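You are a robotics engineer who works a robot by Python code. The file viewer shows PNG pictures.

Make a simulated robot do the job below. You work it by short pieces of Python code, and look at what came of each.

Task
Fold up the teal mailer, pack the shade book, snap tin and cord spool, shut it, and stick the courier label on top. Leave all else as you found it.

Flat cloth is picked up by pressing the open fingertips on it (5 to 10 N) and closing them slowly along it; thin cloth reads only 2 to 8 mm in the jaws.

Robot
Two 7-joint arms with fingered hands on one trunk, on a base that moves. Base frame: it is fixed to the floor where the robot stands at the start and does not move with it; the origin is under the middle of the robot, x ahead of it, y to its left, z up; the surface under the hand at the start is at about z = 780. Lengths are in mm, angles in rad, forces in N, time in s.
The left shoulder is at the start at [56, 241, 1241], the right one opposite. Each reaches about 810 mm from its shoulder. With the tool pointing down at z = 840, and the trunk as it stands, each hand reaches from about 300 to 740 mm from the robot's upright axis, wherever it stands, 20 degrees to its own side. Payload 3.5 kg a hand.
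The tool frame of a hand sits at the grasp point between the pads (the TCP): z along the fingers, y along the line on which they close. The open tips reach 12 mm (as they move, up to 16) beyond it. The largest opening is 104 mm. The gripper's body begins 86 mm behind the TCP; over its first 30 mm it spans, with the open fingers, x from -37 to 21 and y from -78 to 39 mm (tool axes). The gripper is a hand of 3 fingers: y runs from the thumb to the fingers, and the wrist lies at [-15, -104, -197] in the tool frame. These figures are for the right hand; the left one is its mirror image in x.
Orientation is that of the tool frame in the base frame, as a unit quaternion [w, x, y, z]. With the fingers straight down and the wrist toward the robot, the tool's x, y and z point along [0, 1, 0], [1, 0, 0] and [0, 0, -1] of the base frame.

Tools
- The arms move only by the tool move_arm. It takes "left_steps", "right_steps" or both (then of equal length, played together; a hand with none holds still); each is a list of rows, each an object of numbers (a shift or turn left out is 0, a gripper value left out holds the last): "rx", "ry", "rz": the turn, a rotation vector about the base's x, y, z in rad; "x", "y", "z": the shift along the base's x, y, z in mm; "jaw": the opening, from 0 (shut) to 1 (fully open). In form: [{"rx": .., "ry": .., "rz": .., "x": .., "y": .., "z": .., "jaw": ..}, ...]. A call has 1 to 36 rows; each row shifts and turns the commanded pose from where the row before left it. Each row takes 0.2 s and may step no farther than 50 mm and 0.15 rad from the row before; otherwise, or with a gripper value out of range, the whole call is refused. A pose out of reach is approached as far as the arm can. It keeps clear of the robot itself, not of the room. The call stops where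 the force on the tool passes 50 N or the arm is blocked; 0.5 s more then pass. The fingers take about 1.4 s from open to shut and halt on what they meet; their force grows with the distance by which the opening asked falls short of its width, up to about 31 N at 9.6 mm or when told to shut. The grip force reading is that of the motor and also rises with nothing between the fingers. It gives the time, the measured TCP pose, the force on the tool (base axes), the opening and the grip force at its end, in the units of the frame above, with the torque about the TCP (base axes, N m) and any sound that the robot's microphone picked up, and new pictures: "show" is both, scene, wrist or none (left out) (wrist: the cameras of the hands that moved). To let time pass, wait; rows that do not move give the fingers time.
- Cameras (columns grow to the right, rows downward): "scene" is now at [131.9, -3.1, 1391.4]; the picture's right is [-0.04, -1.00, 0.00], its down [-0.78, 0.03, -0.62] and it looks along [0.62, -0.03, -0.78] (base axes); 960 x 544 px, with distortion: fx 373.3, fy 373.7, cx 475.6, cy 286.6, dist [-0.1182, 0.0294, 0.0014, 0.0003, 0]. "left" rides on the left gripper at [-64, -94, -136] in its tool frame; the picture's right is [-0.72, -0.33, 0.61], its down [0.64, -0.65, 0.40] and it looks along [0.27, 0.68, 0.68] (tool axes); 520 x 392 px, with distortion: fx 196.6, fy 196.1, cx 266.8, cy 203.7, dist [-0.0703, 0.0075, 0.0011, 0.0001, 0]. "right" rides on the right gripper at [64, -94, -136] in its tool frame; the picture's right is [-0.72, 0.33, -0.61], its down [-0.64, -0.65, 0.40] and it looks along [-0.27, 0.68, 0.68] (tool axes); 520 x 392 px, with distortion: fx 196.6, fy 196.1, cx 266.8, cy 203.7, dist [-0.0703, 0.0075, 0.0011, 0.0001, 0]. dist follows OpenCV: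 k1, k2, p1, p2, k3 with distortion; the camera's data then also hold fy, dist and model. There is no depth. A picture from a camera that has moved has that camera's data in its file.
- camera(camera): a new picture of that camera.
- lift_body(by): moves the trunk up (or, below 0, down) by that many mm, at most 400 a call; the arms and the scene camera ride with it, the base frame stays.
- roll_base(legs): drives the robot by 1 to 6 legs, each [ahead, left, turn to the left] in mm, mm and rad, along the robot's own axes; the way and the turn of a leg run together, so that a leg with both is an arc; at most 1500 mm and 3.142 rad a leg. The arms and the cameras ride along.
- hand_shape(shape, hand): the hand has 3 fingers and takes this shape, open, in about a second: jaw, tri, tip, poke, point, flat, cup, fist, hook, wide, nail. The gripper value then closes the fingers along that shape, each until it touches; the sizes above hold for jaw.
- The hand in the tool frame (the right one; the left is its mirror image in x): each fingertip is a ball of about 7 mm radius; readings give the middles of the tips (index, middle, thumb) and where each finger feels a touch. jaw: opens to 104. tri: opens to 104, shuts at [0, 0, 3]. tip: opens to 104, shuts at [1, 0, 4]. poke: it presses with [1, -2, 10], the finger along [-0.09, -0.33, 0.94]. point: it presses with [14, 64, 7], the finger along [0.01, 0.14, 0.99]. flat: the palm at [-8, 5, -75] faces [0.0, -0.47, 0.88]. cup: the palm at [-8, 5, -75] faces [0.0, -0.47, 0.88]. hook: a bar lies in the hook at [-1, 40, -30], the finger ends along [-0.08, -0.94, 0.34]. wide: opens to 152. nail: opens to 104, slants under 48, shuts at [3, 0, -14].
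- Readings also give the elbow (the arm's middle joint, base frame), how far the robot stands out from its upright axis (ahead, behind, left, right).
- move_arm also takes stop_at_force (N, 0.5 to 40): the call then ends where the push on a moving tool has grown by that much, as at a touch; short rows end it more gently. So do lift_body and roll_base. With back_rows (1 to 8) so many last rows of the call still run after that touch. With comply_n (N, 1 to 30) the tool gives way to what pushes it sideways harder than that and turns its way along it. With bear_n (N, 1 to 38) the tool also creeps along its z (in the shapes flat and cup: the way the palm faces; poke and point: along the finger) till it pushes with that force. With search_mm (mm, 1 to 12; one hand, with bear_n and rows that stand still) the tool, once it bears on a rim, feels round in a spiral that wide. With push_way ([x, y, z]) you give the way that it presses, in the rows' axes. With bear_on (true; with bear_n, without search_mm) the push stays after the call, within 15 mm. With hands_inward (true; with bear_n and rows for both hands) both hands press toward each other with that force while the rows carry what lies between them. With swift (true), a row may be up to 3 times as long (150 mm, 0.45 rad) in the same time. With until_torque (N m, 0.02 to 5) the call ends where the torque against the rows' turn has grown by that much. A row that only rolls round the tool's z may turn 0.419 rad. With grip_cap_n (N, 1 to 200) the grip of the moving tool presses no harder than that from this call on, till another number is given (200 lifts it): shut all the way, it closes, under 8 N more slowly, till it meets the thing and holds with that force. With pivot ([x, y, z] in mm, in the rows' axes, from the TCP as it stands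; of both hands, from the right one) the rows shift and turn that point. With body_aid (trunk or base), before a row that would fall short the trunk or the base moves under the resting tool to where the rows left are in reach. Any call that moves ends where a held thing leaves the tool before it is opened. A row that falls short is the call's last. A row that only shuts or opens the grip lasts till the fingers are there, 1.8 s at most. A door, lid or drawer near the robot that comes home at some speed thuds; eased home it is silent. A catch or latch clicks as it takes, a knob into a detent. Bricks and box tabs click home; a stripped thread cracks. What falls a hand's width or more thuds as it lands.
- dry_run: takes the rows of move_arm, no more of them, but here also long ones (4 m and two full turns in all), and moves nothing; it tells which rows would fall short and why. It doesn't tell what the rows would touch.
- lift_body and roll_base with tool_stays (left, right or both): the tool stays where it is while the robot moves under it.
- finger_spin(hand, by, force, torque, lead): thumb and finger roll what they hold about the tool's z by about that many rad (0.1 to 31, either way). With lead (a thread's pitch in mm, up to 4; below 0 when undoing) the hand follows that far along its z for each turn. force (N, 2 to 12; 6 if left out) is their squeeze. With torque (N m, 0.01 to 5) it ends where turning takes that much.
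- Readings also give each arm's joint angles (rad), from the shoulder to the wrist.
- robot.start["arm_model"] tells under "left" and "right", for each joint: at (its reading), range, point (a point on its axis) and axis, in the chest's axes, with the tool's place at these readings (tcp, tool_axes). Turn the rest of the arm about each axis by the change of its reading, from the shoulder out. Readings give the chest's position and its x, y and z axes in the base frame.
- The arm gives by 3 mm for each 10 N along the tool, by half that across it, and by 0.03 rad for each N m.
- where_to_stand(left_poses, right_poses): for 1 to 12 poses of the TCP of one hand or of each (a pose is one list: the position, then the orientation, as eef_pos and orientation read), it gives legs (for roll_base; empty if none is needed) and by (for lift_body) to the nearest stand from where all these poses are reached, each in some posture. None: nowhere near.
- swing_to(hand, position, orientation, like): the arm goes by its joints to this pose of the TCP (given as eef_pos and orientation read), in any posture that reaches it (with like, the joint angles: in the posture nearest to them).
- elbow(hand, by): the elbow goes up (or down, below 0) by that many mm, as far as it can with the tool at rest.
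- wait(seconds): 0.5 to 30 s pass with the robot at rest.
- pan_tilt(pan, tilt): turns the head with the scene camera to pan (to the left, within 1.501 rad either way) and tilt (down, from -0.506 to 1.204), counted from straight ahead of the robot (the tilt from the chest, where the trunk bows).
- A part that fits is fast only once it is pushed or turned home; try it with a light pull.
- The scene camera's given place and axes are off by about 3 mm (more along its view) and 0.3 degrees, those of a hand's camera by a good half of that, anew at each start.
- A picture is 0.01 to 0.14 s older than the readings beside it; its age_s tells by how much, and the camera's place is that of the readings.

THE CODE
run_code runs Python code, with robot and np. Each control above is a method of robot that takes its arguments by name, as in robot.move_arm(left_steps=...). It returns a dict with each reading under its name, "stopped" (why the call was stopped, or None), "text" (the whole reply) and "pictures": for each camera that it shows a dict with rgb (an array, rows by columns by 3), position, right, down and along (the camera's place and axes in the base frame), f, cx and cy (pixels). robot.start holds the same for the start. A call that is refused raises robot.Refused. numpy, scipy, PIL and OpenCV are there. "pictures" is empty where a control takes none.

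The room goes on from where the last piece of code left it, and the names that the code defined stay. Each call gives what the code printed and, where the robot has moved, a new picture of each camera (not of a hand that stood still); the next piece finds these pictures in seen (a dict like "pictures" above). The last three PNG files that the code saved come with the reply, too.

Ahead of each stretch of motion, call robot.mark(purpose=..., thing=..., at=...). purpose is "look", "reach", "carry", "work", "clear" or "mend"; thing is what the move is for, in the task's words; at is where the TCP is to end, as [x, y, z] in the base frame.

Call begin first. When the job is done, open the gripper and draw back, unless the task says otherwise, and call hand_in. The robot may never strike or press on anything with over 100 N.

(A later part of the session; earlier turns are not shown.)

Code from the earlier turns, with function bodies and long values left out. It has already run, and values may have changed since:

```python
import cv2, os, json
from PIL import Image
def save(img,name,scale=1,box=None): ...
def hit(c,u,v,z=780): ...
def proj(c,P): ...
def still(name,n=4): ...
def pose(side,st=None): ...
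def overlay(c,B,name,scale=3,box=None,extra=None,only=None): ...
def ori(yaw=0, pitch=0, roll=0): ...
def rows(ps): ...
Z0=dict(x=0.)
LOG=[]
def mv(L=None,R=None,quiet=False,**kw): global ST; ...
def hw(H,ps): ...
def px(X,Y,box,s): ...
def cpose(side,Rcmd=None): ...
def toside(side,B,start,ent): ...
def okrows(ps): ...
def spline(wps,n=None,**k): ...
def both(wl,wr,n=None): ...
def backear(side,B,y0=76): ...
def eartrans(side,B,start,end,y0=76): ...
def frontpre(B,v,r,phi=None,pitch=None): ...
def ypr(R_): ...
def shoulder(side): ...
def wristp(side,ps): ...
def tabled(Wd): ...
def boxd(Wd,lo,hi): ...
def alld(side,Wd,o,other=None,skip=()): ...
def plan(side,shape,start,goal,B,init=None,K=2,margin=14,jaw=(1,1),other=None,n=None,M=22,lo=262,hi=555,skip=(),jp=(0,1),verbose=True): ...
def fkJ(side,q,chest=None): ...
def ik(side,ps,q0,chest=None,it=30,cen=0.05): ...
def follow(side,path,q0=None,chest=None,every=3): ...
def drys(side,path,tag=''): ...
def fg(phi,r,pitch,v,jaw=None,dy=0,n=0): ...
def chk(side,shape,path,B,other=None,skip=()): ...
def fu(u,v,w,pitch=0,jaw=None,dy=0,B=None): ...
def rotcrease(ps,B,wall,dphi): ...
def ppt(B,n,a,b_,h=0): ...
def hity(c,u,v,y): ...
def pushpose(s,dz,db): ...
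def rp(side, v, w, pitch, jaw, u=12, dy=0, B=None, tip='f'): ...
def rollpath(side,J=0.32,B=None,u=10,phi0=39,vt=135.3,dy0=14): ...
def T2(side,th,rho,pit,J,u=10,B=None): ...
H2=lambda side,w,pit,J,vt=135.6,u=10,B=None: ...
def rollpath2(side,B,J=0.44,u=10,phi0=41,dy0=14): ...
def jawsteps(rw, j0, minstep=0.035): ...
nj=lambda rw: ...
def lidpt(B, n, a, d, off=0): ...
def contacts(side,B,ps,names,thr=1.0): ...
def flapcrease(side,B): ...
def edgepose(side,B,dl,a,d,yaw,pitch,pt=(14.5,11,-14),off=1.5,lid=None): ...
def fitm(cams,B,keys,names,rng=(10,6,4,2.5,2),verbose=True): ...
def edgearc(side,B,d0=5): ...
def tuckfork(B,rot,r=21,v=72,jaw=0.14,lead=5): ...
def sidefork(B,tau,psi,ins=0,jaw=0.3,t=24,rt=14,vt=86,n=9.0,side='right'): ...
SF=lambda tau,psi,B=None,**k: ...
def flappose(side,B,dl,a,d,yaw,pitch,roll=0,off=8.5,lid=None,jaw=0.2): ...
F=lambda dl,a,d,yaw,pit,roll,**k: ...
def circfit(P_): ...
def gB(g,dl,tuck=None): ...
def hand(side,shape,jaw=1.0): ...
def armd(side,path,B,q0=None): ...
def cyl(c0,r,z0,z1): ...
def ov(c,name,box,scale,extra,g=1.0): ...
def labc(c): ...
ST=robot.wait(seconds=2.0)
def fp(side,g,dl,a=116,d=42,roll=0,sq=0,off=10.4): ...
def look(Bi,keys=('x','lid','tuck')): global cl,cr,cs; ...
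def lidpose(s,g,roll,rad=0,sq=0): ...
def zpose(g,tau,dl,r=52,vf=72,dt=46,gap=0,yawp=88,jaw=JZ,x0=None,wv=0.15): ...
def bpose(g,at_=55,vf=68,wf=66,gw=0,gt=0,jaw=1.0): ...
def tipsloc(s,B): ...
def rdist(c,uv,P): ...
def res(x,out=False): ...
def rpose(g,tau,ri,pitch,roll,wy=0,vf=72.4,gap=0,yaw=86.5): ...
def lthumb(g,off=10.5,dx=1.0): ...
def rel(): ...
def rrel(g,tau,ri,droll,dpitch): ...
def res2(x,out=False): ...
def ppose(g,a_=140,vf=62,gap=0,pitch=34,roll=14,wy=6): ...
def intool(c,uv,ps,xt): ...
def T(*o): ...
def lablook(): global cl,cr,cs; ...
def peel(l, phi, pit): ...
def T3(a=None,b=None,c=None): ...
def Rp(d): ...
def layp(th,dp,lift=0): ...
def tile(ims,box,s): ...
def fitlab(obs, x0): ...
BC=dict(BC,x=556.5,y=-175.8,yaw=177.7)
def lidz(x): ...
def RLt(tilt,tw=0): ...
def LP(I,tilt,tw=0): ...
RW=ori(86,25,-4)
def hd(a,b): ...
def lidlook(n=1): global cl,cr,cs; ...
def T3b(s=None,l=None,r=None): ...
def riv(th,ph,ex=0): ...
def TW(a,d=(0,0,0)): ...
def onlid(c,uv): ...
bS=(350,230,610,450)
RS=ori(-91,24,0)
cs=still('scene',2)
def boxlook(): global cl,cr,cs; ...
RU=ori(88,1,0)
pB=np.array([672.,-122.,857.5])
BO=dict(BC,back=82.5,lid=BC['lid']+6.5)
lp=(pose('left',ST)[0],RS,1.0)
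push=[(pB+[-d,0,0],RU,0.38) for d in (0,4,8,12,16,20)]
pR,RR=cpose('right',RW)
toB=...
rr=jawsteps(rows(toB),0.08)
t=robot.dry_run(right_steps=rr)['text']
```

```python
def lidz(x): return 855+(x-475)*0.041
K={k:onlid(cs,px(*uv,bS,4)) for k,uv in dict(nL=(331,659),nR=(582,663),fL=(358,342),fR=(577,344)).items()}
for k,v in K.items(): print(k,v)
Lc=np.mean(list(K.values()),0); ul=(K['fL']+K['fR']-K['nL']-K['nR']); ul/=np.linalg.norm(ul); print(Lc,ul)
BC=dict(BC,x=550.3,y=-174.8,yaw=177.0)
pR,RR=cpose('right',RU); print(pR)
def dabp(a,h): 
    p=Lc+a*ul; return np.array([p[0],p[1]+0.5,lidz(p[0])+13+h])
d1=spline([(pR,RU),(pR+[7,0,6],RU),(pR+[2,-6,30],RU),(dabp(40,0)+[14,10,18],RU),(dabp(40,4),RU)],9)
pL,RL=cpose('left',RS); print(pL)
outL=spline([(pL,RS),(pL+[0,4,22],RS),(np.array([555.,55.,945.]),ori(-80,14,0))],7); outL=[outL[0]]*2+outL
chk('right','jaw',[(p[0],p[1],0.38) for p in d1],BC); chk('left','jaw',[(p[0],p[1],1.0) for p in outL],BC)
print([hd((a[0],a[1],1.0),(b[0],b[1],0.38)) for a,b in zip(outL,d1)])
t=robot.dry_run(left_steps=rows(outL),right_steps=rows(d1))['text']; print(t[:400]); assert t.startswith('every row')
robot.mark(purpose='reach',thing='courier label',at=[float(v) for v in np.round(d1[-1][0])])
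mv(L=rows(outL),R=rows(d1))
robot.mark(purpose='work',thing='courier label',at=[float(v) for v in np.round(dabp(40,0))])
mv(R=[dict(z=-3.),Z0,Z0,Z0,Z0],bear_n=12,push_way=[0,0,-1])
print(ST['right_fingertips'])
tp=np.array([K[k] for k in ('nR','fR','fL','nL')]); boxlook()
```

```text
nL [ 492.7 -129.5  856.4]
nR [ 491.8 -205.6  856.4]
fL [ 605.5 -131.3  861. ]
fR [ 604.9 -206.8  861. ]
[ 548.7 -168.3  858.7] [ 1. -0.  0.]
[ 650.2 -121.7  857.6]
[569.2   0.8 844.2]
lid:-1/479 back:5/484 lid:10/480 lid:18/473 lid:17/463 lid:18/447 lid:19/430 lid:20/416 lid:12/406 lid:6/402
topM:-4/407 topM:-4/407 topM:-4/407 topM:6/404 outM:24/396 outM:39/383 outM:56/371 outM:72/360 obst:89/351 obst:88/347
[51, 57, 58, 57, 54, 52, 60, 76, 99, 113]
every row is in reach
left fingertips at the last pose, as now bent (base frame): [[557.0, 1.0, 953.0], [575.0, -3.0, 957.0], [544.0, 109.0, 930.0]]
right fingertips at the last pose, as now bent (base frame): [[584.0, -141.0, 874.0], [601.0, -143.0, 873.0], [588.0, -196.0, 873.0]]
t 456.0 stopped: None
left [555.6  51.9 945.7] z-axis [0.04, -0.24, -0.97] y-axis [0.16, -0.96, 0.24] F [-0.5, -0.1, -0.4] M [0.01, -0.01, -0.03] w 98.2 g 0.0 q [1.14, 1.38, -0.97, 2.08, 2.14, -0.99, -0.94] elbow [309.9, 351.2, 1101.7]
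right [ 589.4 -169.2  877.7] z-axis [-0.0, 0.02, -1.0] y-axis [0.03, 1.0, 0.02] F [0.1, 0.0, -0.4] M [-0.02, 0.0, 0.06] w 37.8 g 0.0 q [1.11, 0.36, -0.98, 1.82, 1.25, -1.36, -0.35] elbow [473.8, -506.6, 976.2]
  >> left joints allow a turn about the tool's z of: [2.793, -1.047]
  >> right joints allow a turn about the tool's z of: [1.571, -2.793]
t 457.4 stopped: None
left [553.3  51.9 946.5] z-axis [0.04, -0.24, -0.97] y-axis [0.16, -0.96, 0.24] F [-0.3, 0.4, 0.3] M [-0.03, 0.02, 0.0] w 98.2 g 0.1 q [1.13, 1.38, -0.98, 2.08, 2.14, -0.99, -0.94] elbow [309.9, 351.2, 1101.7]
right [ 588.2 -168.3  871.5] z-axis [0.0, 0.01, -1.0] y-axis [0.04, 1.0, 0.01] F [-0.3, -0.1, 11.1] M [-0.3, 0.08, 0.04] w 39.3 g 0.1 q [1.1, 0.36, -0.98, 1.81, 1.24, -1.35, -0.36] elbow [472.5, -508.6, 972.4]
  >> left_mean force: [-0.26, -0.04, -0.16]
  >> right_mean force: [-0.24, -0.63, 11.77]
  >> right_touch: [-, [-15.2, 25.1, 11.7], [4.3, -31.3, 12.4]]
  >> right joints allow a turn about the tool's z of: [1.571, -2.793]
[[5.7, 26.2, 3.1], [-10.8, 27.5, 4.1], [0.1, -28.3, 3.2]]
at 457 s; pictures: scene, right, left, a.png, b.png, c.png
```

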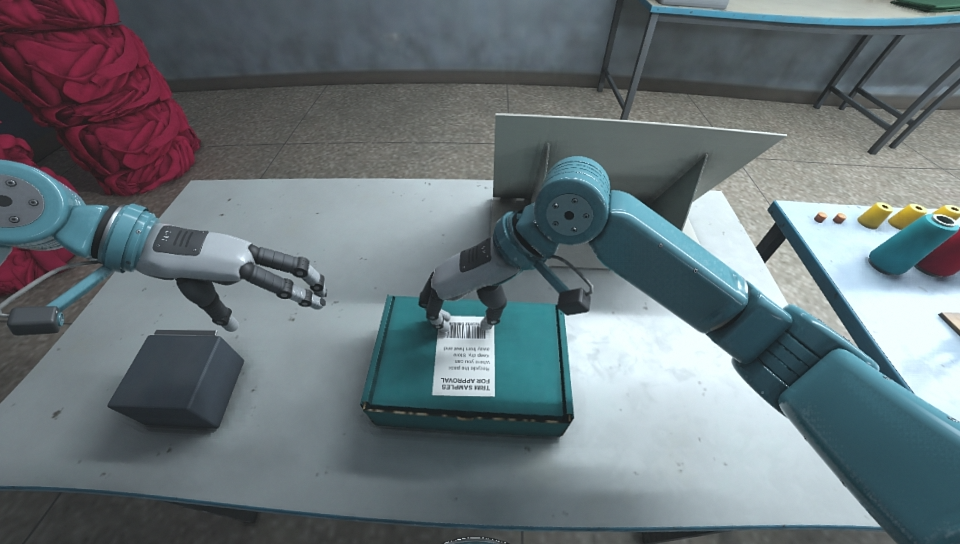

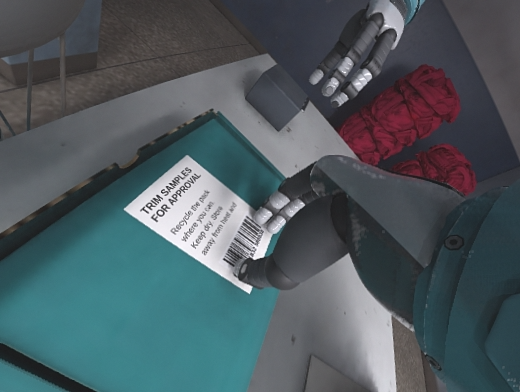

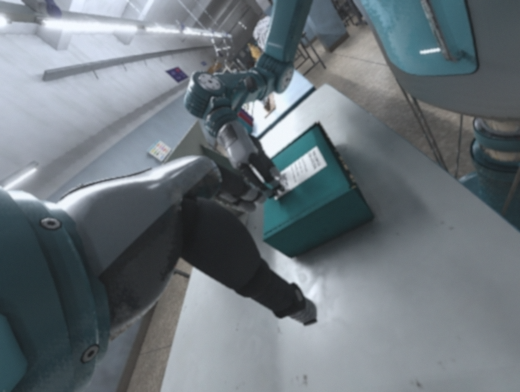

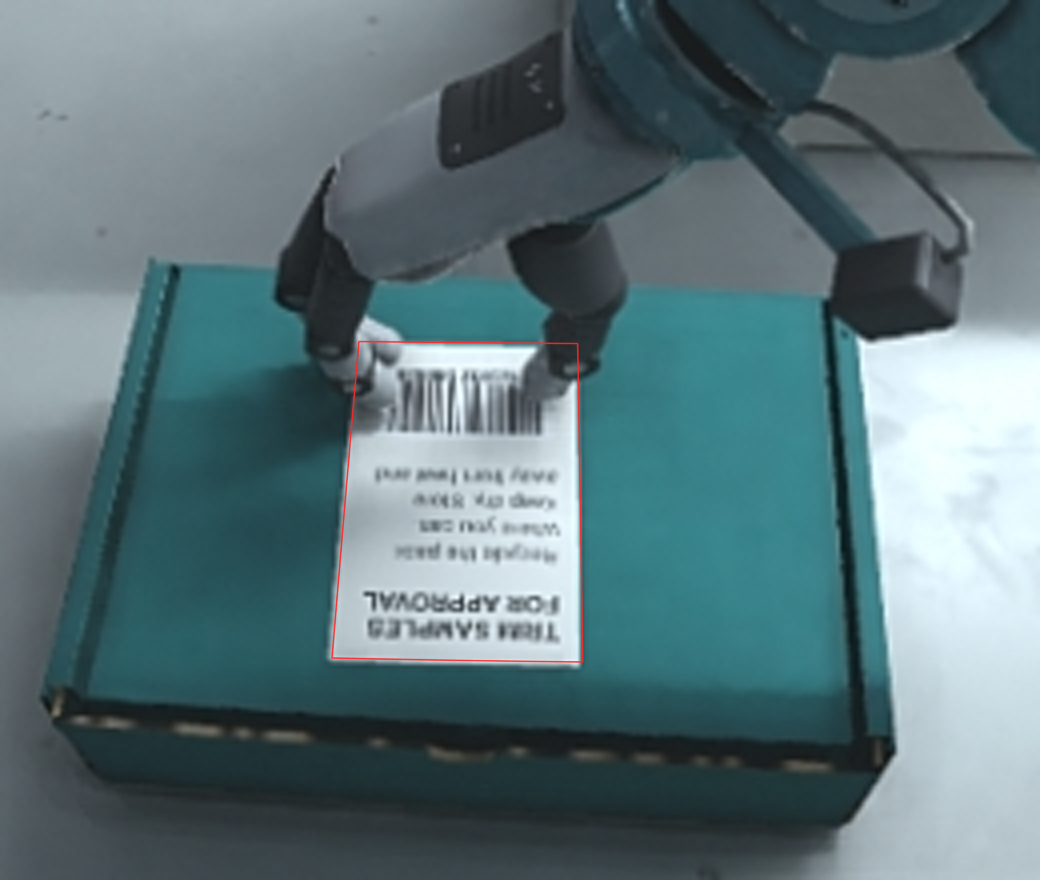

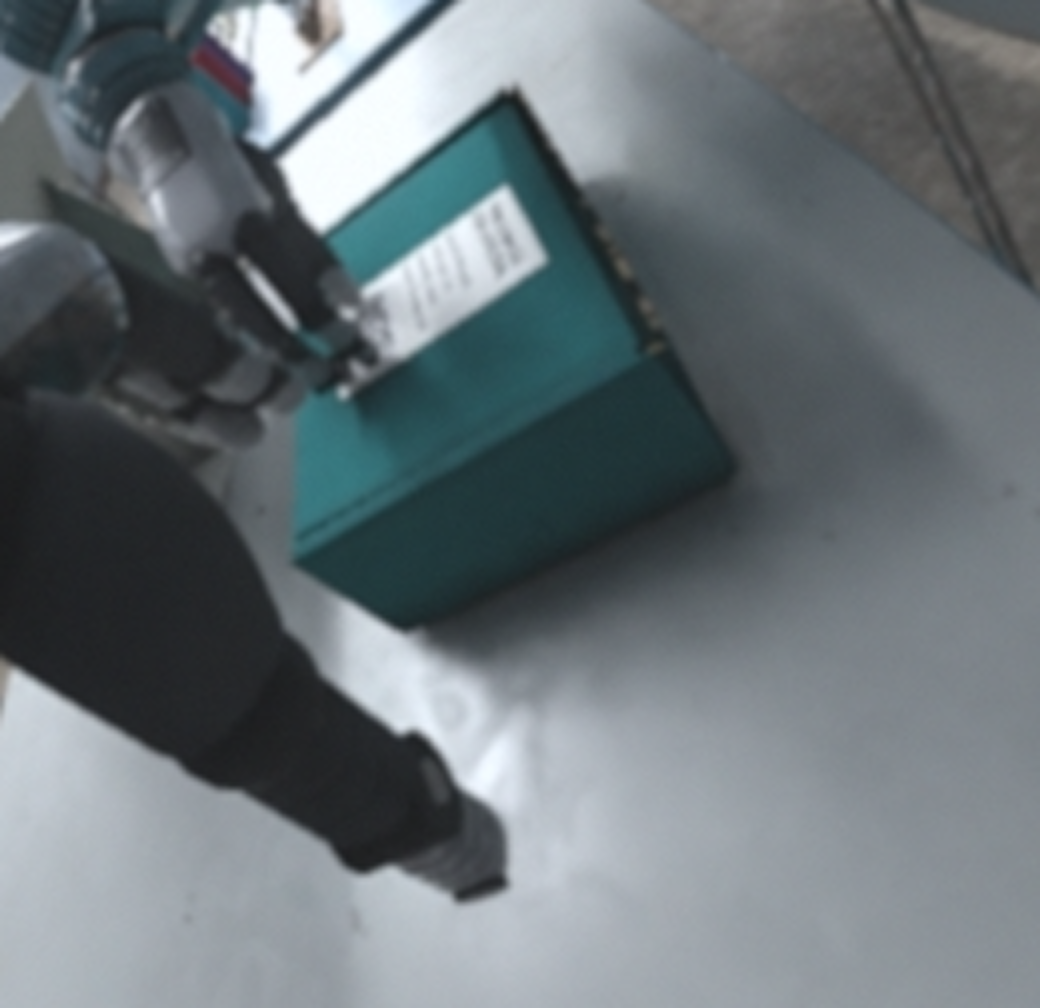

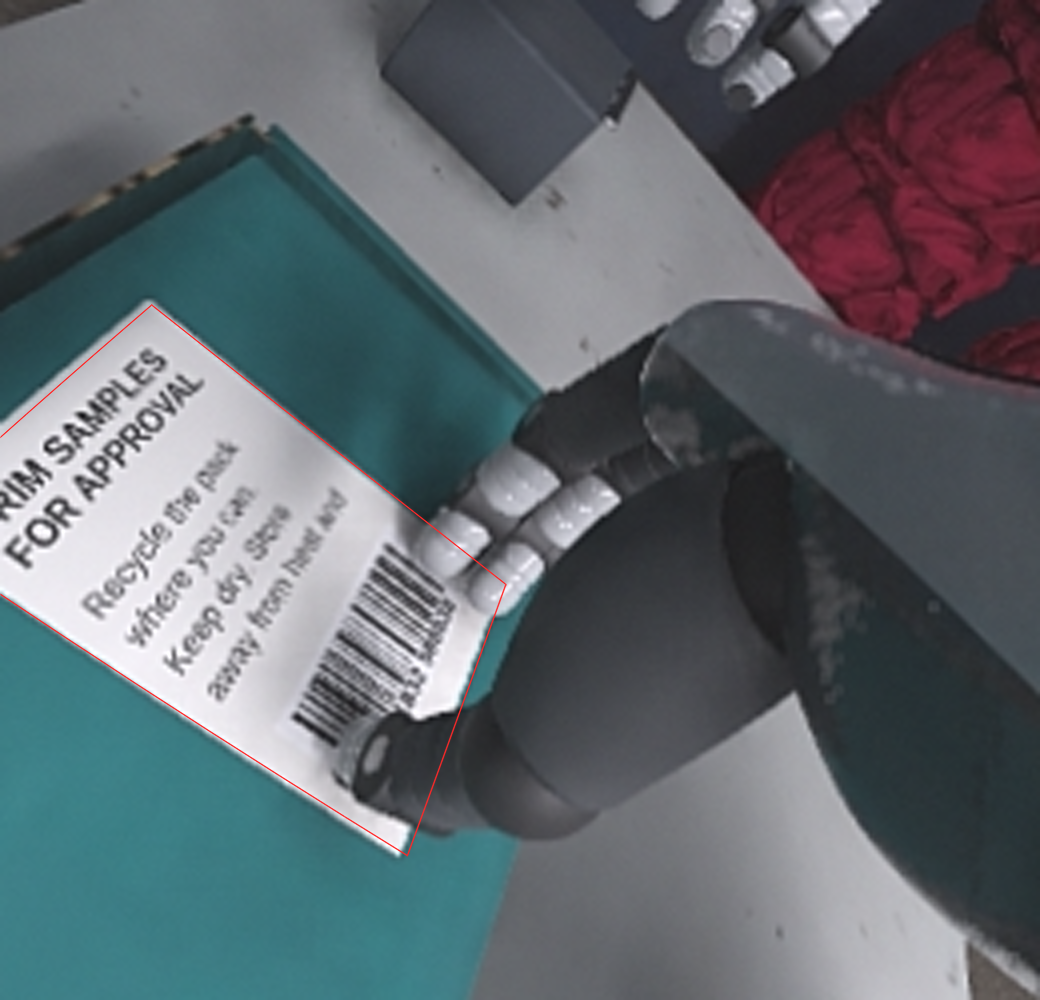

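```python
RU2=ori(88,-0.8,0); Rprev=RU
for a in (2,-42):
    pR,RR=cpose('right',Rprev)
    g=dabp(a,2)
    hop=[(pR,Rprev),(pR+[-3,0,10],Rprev),((pR+g)/2+[0,0,10],RU2),(g+[3,0,4],RU2),(g,RU2)]
    robot.mark(purpose='work',thing='courier label',at=[float(v) for v in np.round(dabp(a,-2))])
    mv(R=rows(hop),quiet=True)
    mv(R=[dict(z=-3.),Z0,Z0,Z0,Z0],bear_n=12,push_way=[0,0,-1])
    Rprev=RU2
    if ST['stopped']: break
boxlook()
```

```text
t 460.1 stopped: None
left [553.4  52.4 946. ] z-axis [0.04, -0.24, -0.97] y-axis [0.16, -0.96, 0.24] F [0.4, -0.4, 0.2] M [-0.04, 0.0, 0.0] w 98.2 g 0.1 q [1.13, 1.38, -0.98, 2.08, 2.14, -0.99, -0.94] elbow [309.9, 351.2, 1101.7]
right [ 551.6 -166.8  869.7] z-axis [0.0, -0.01, -1.0] y-axis [0.03, 1.0, -0.01] F [-0.9, 0.2, 13.5] M [-0.08, -0.07, -0.05] w 40.8 g 0.0 q [1.06, 0.38, -1.02, 1.96, 1.18, -1.38, -0.24] elbow [465.0, -514.4, 964.9]
  >> left_mean force: [0.0, -0.14, -0.34]
  >> right_mean force: [0.0, -0.88, 13.17]
  >> right_touch: [[10.1, 28.5, 10.9], [-14.0, 23.3, 11.5], [4.1, -30.5, 12.4]]
  >> right joints allow a turn about the tool's z of: [1.396, -2.967]
t 462.8 stopped: None
left [554.5  51.7 945.7] z-axis [0.04, -0.24, -0.97] y-axis [0.16, -0.96, 0.24] F [0.2, -0.7, 0.3] M [0.0, -0.01, 0.0] w 98.2 g 0.0 q [1.13, 1.38, -0.98, 2.08, 2.14, -0.99, -0.94] elbow [309.9, 351.2, 1101.7]
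right [ 507.6 -164.   868.7] z-axis [0.0, 0.0, -1.0] y-axis [0.03, 1.0, 0.0] F [1.0, 1.5, 12.0] M [0.13, -0.08, 0.0] w 38.1 g 0.1 q [1.01, 0.4, -1.04, 2.12, 1.11, -1.39, -0.12] elbow [453.0, -517.7, 953.1]
  >> left_mean force: [-0.19, 0.16, 0.1]
  >> right_mean force: [-0.12, 1.59, 12.58]
  >> right_touch: [[9.7, 27.0, 12.7], [-13.8, 24.1, 10.7], [4.7, -26.6, 11.5]]
  >> right joints allow a turn about the tool's z of: [1.222, -3.316]
at 463 s; pictures: scene, right, a.png, b.png, c.png
```

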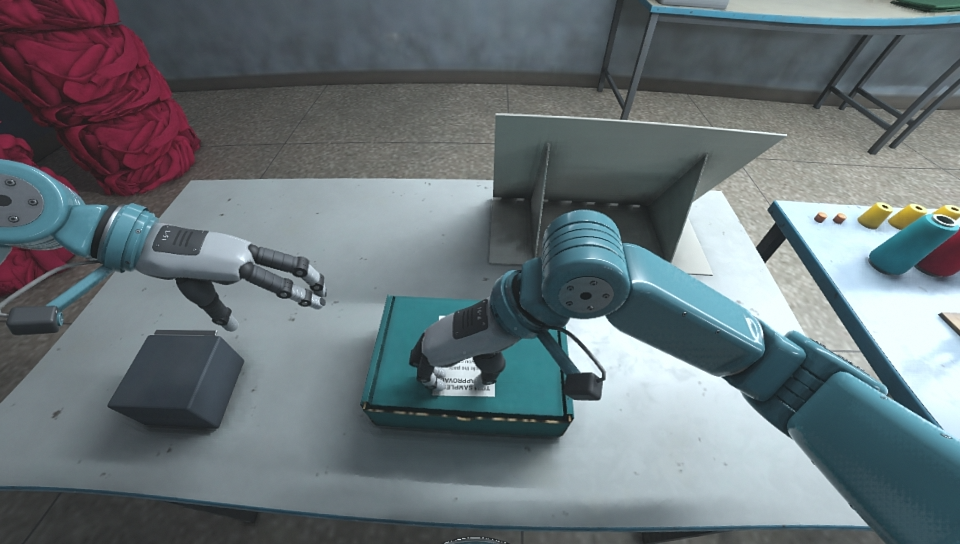

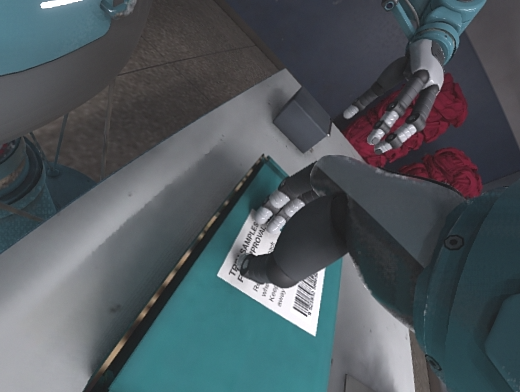

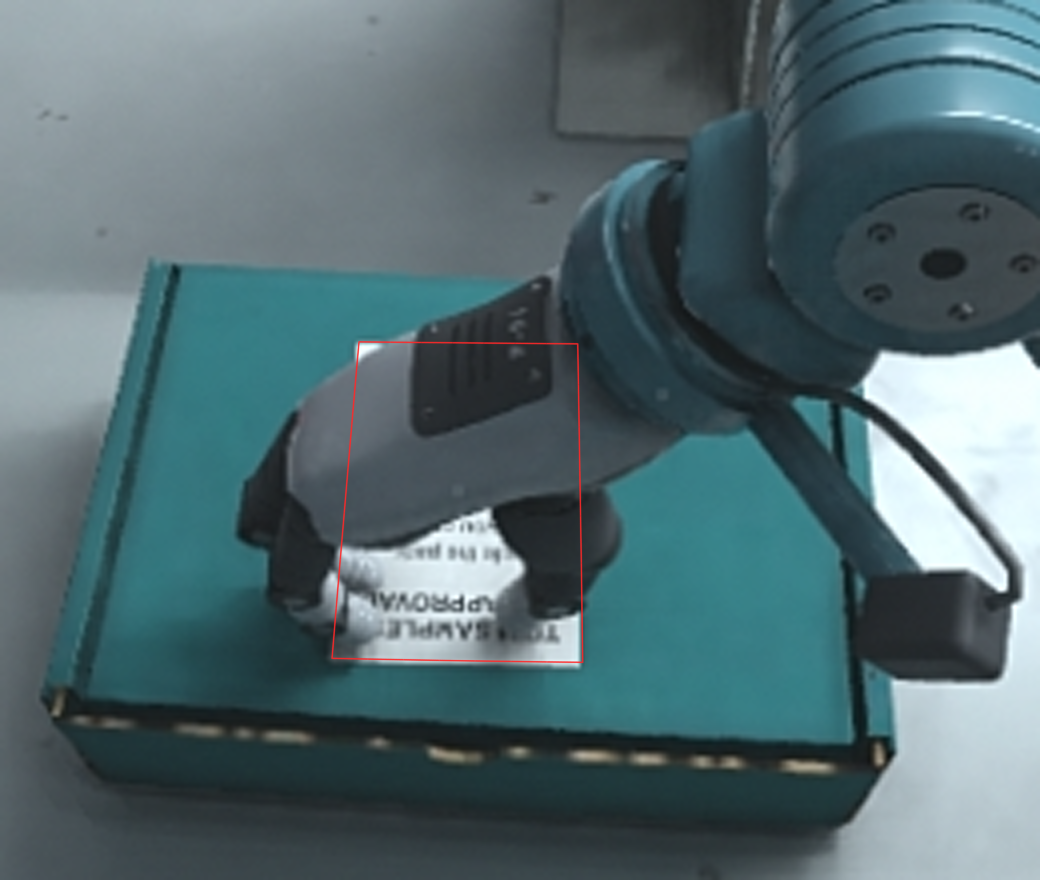

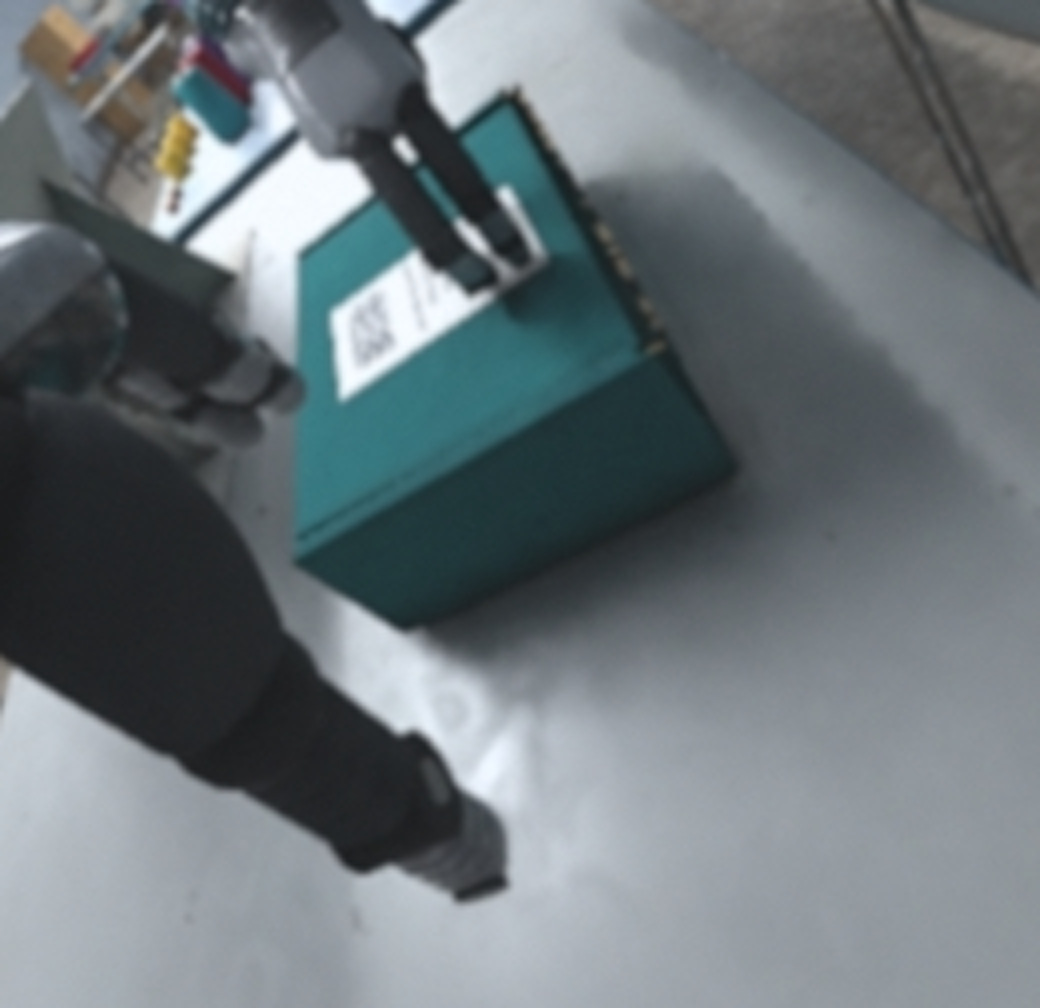

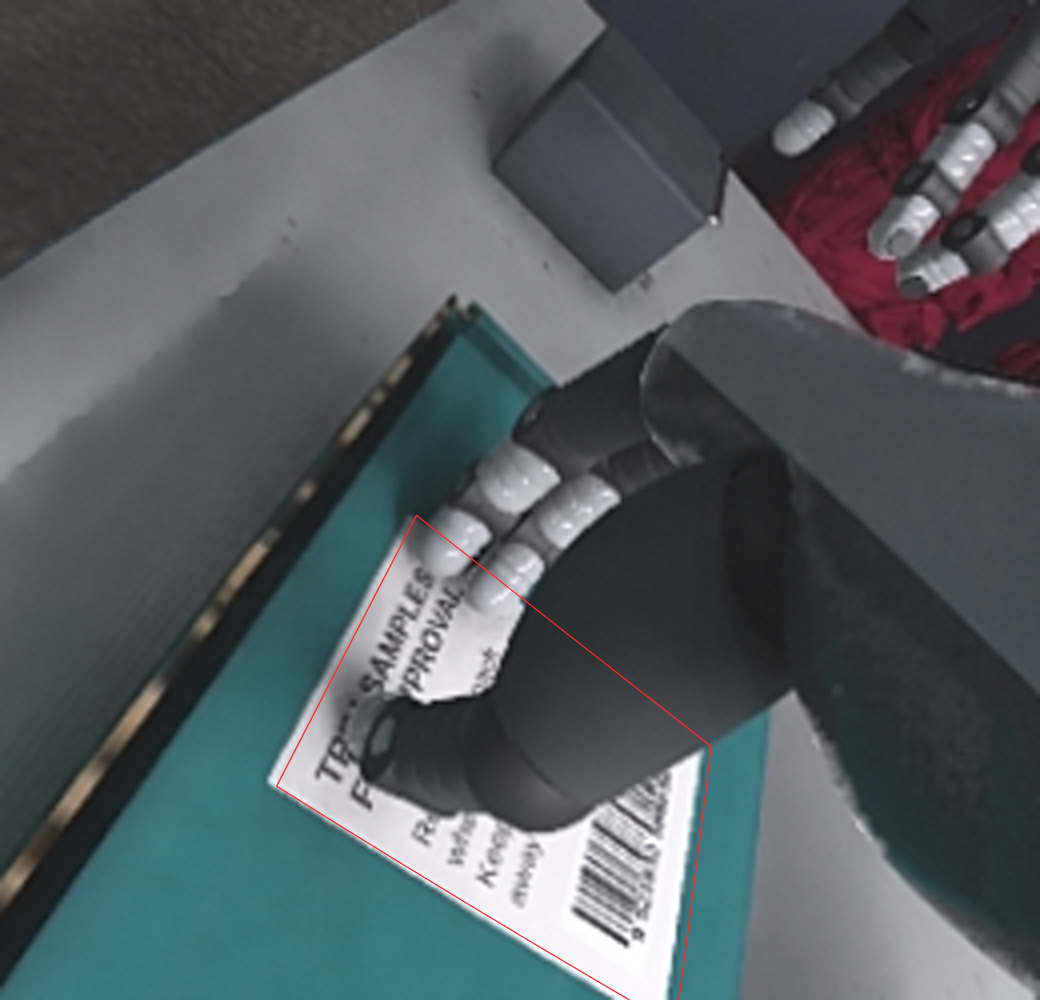

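```python
pR,RR=cpose('right',RU2)
outR=spline([(pR,RU2,0.38),(pR+[0,-2,24],RU2,0.4),(np.array([510.,-250.,930.]),ori(86,4,0),0.7),(np.array([515.,-385.,950.]),ori(82,10,0),1.0)])
chk('right','jaw',outR,BC); armd('right',outR,BC)
rr=jawsteps(rows(outR),0.38); t=robot.dry_run(right_steps=rr)['text']; print(t[:100]); assert t.startswith('every row')
robot.mark(purpose='clear',thing='teal mailer',at=[515,-385,950])
mv(R=rr)
cs=still('scene',4); cr=still('right',3); cl=still('left',3)
overlay(cs,None,'a.png',5,(345,280,595,450),extra=[tp]); save(cl,'b.png',5,(235,100,405,280)); save(cr,'c.png',3,(100,80,420,392))
```

```text
lid:-6/336 lid:13/331 lid:37/318 lid:53/300 outP:57/289 outP:75/284 topP:82/284 outP:87/291 outP:91/297
arm [117, 127, 138, 148, 159, 172, 188, 210, 225]
every row is in reach
right fingertips at the last pose, as now bent (base frame): [[512.0, -358.0, 
t 465.1 stopped: None
left [554.9  51.7 945.6] z-axis [0.04, -0.24, -0.97] y-axis [0.16, -0.96, 0.24] F [0.1, -0.1, -0.5] M [-0.04, 0.0, 0.0] w 98.2 g 0.1 q [1.13, 1.38, -0.97, 2.08, 2.14, -0.99, -0.94] elbow [309.9, 351.2, 1101.7]
right [ 515.2 -384.6  950.2] z-axis [0.02, 0.17, -0.98] y-axis [0.13, 0.98, 0.17] F [0.6, -0.2, -0.9] M [-0.01, 0.0, 0.0] w 96.6 g 0.2 q [0.67, 1.2, -0.38, 2.27, 1.86, -1.2, -0.62] elbow [310.2, -699.5, 1046.1]
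  >> right joints allow a turn about the tool's z of: [0.524, -3.142]
at 468 s; pictures: scene, right, a.png, b.png, c.png
```

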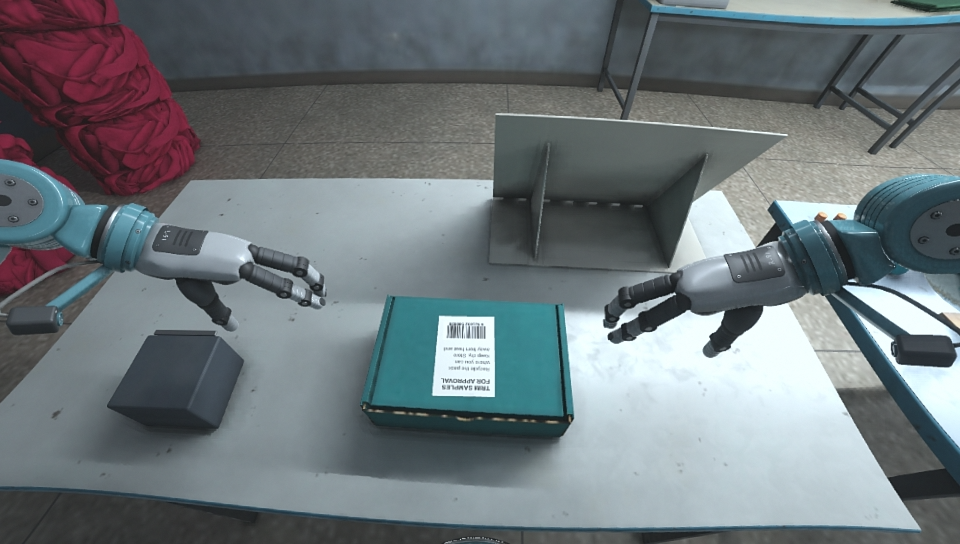

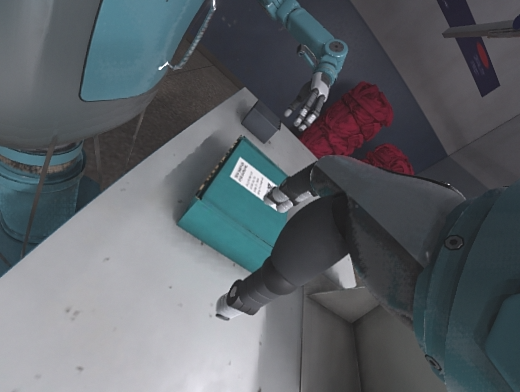

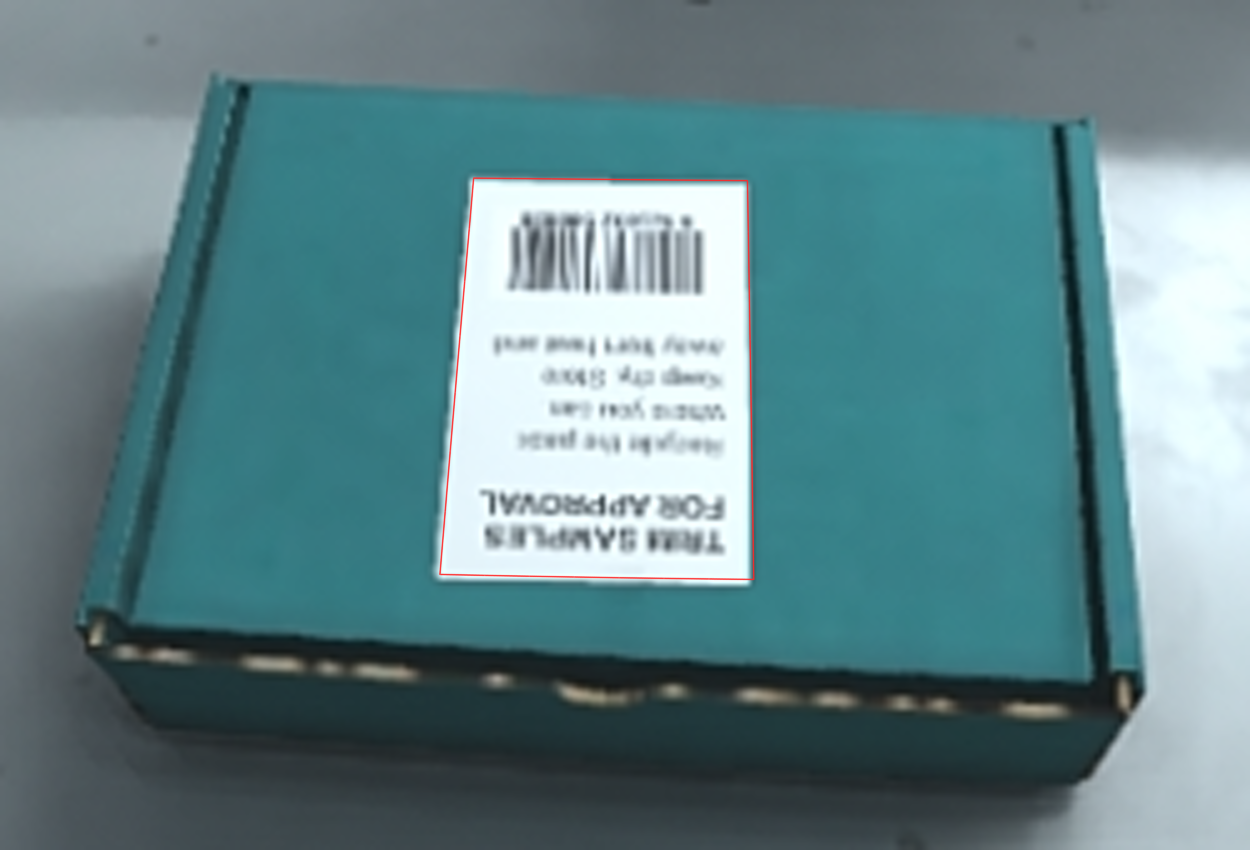

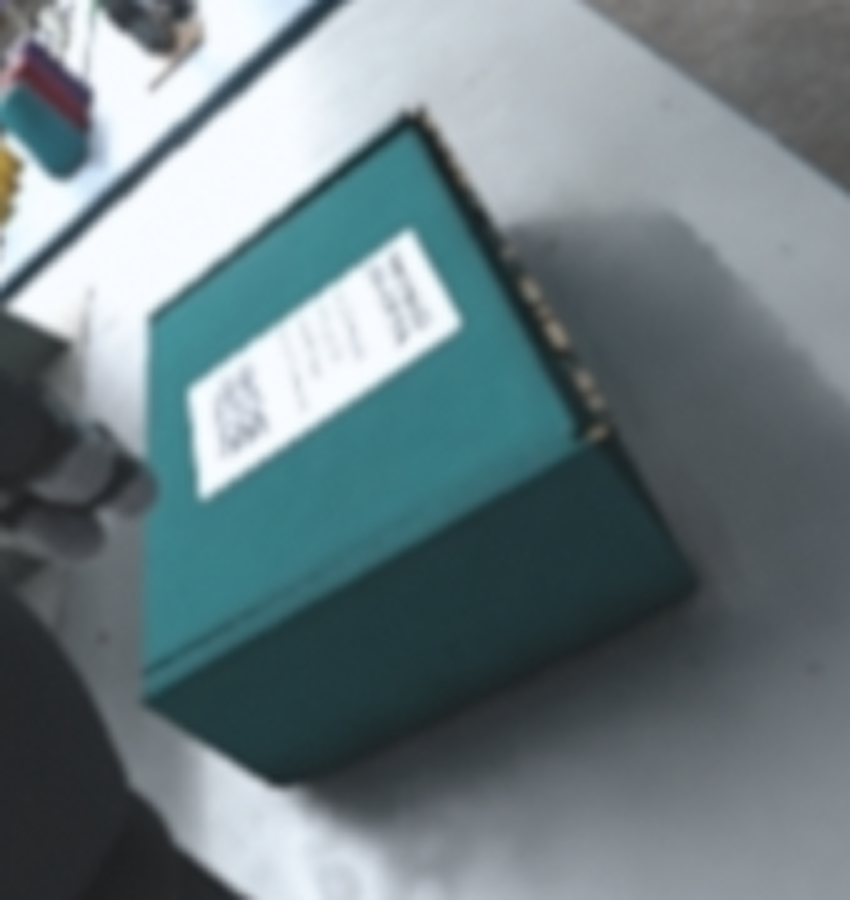

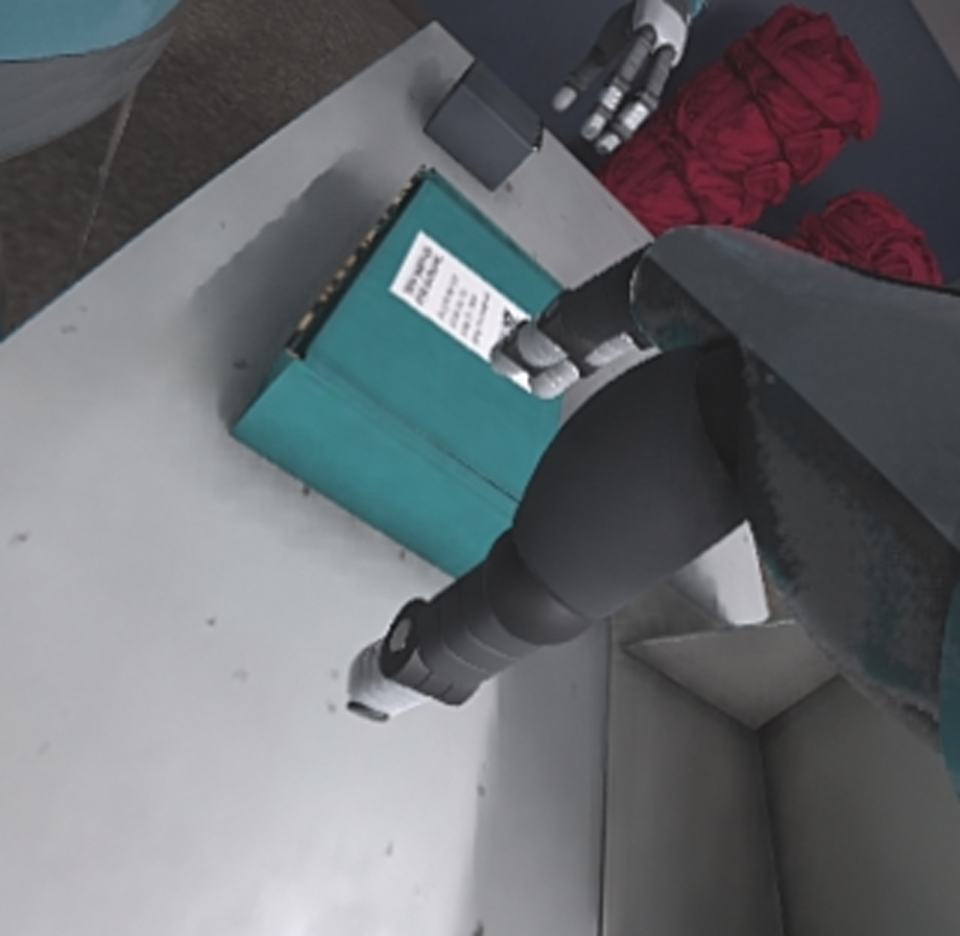

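```python
before=cs
r_=robot.wait(seconds=5); print(r_['stopped'],[l for l in r_['text'].split('\n') if 'sound' in l or 'touch' in l])
cs=still('scene',4)
d=np.abs(cs['rgb'].astype(float)-before['rgb'])[285:445,350:590].mean(2); print('change over the box',d.mean().round(2),np.percentile(d,99.5).round(1))
for i,t in enumerate(LOG[-22:]):
    s=[l for l in t.split('\n') if 'sound' in l.lower() or 'click' in l.lower() or 'thud' in l.lower()]
    if s: print(i,s)
c0=robot.start['pictures']['scene']
# printer top corners and rack foot corners now -> drawn into the start picture
now=[hit(cs,u,v,853.5) for u,v in ((108,406),(148,335),(222,334),(196,408))]
foot=[hit(cs,u,v,783) for u,v in ((489,264),(712,274))]
print(np.round(now),np.round(foot))
im=np.ascontiguousarray(c0['rgb']).copy(); im=cv2.resize(im,None,fx=1.5,fy=1.5,interpolation=cv2.INTER_CUBIC)
for P_ in (now,foot):
    q=np.array([np.array(proj(c0,p)).ravel()[:2] for p in P_]); cv2.polylines(im,[np.round((q+.5)*1.5-.5).astype(np.int32)],True,(255,0,0),1)
Image.fromarray(im).save('a.png')
```

```text
None []
change over the box 0.54 2.3
[[464. 295. 854.]
 [571. 298. 854.]
 [575. 179. 854.]
 [467. 170. 854.]] [[ 770. -206.  783.]
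 [ 749. -622.  783.]]
at 476 s; pictures: scene, a.png
```

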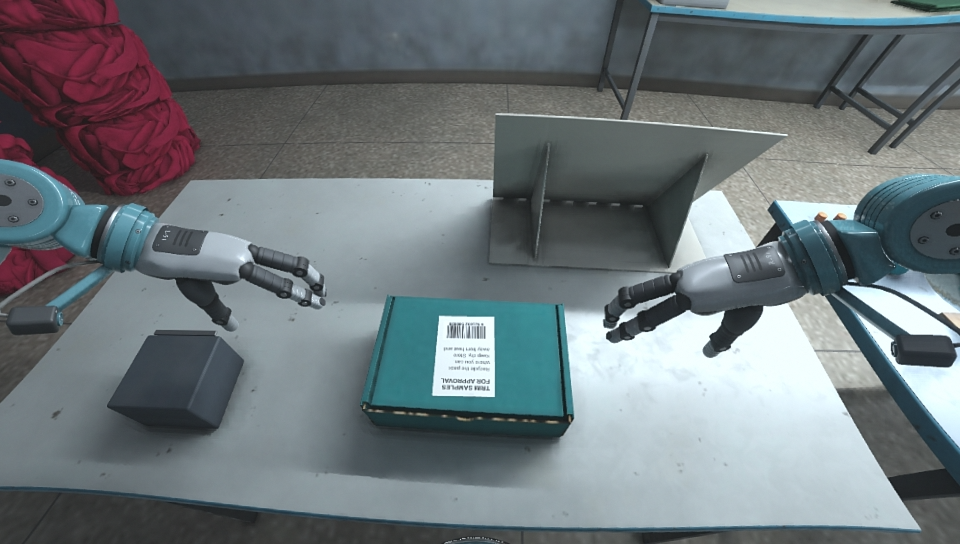

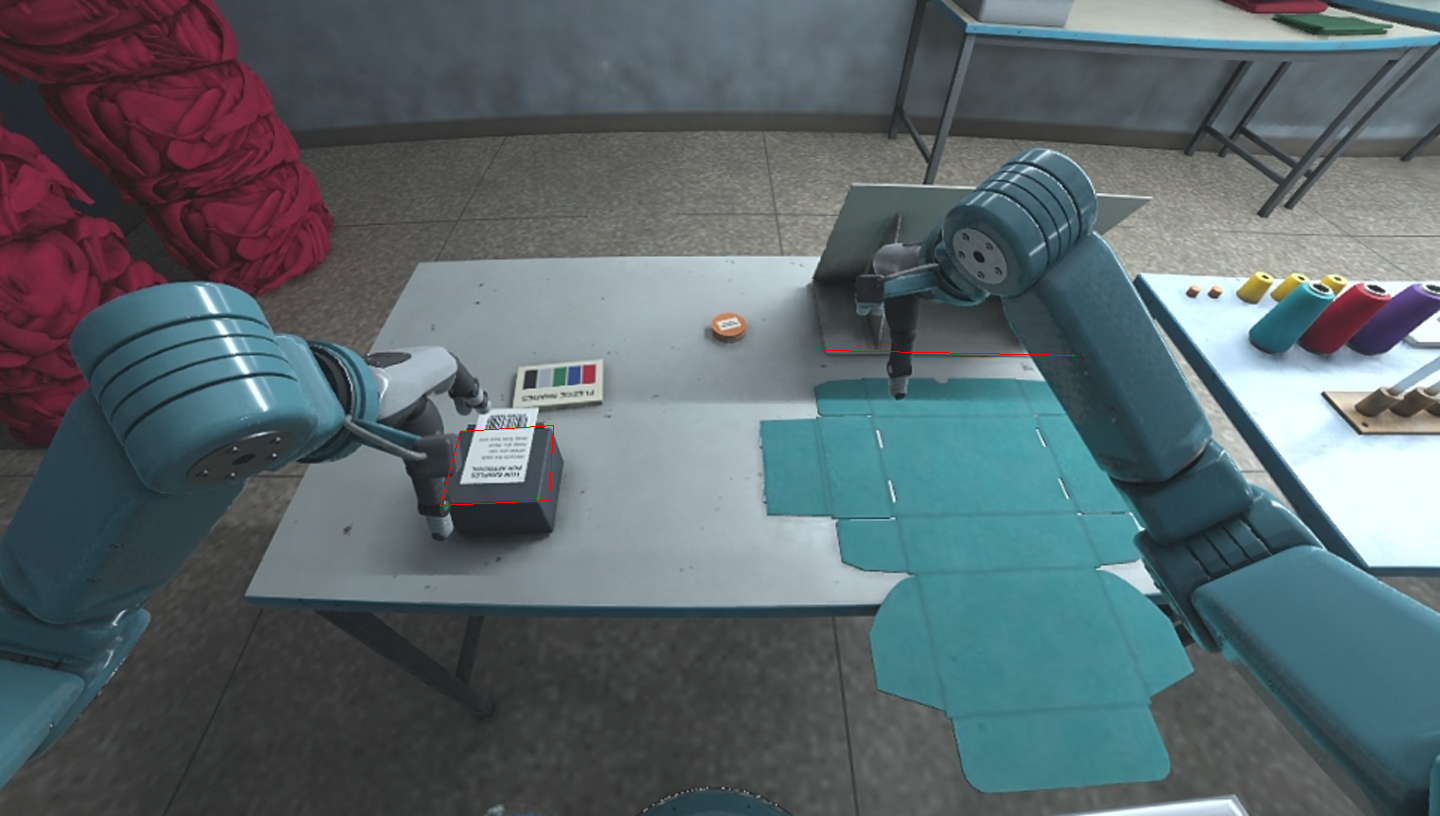

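Request:
hand_in()

```text
Handed in.
```

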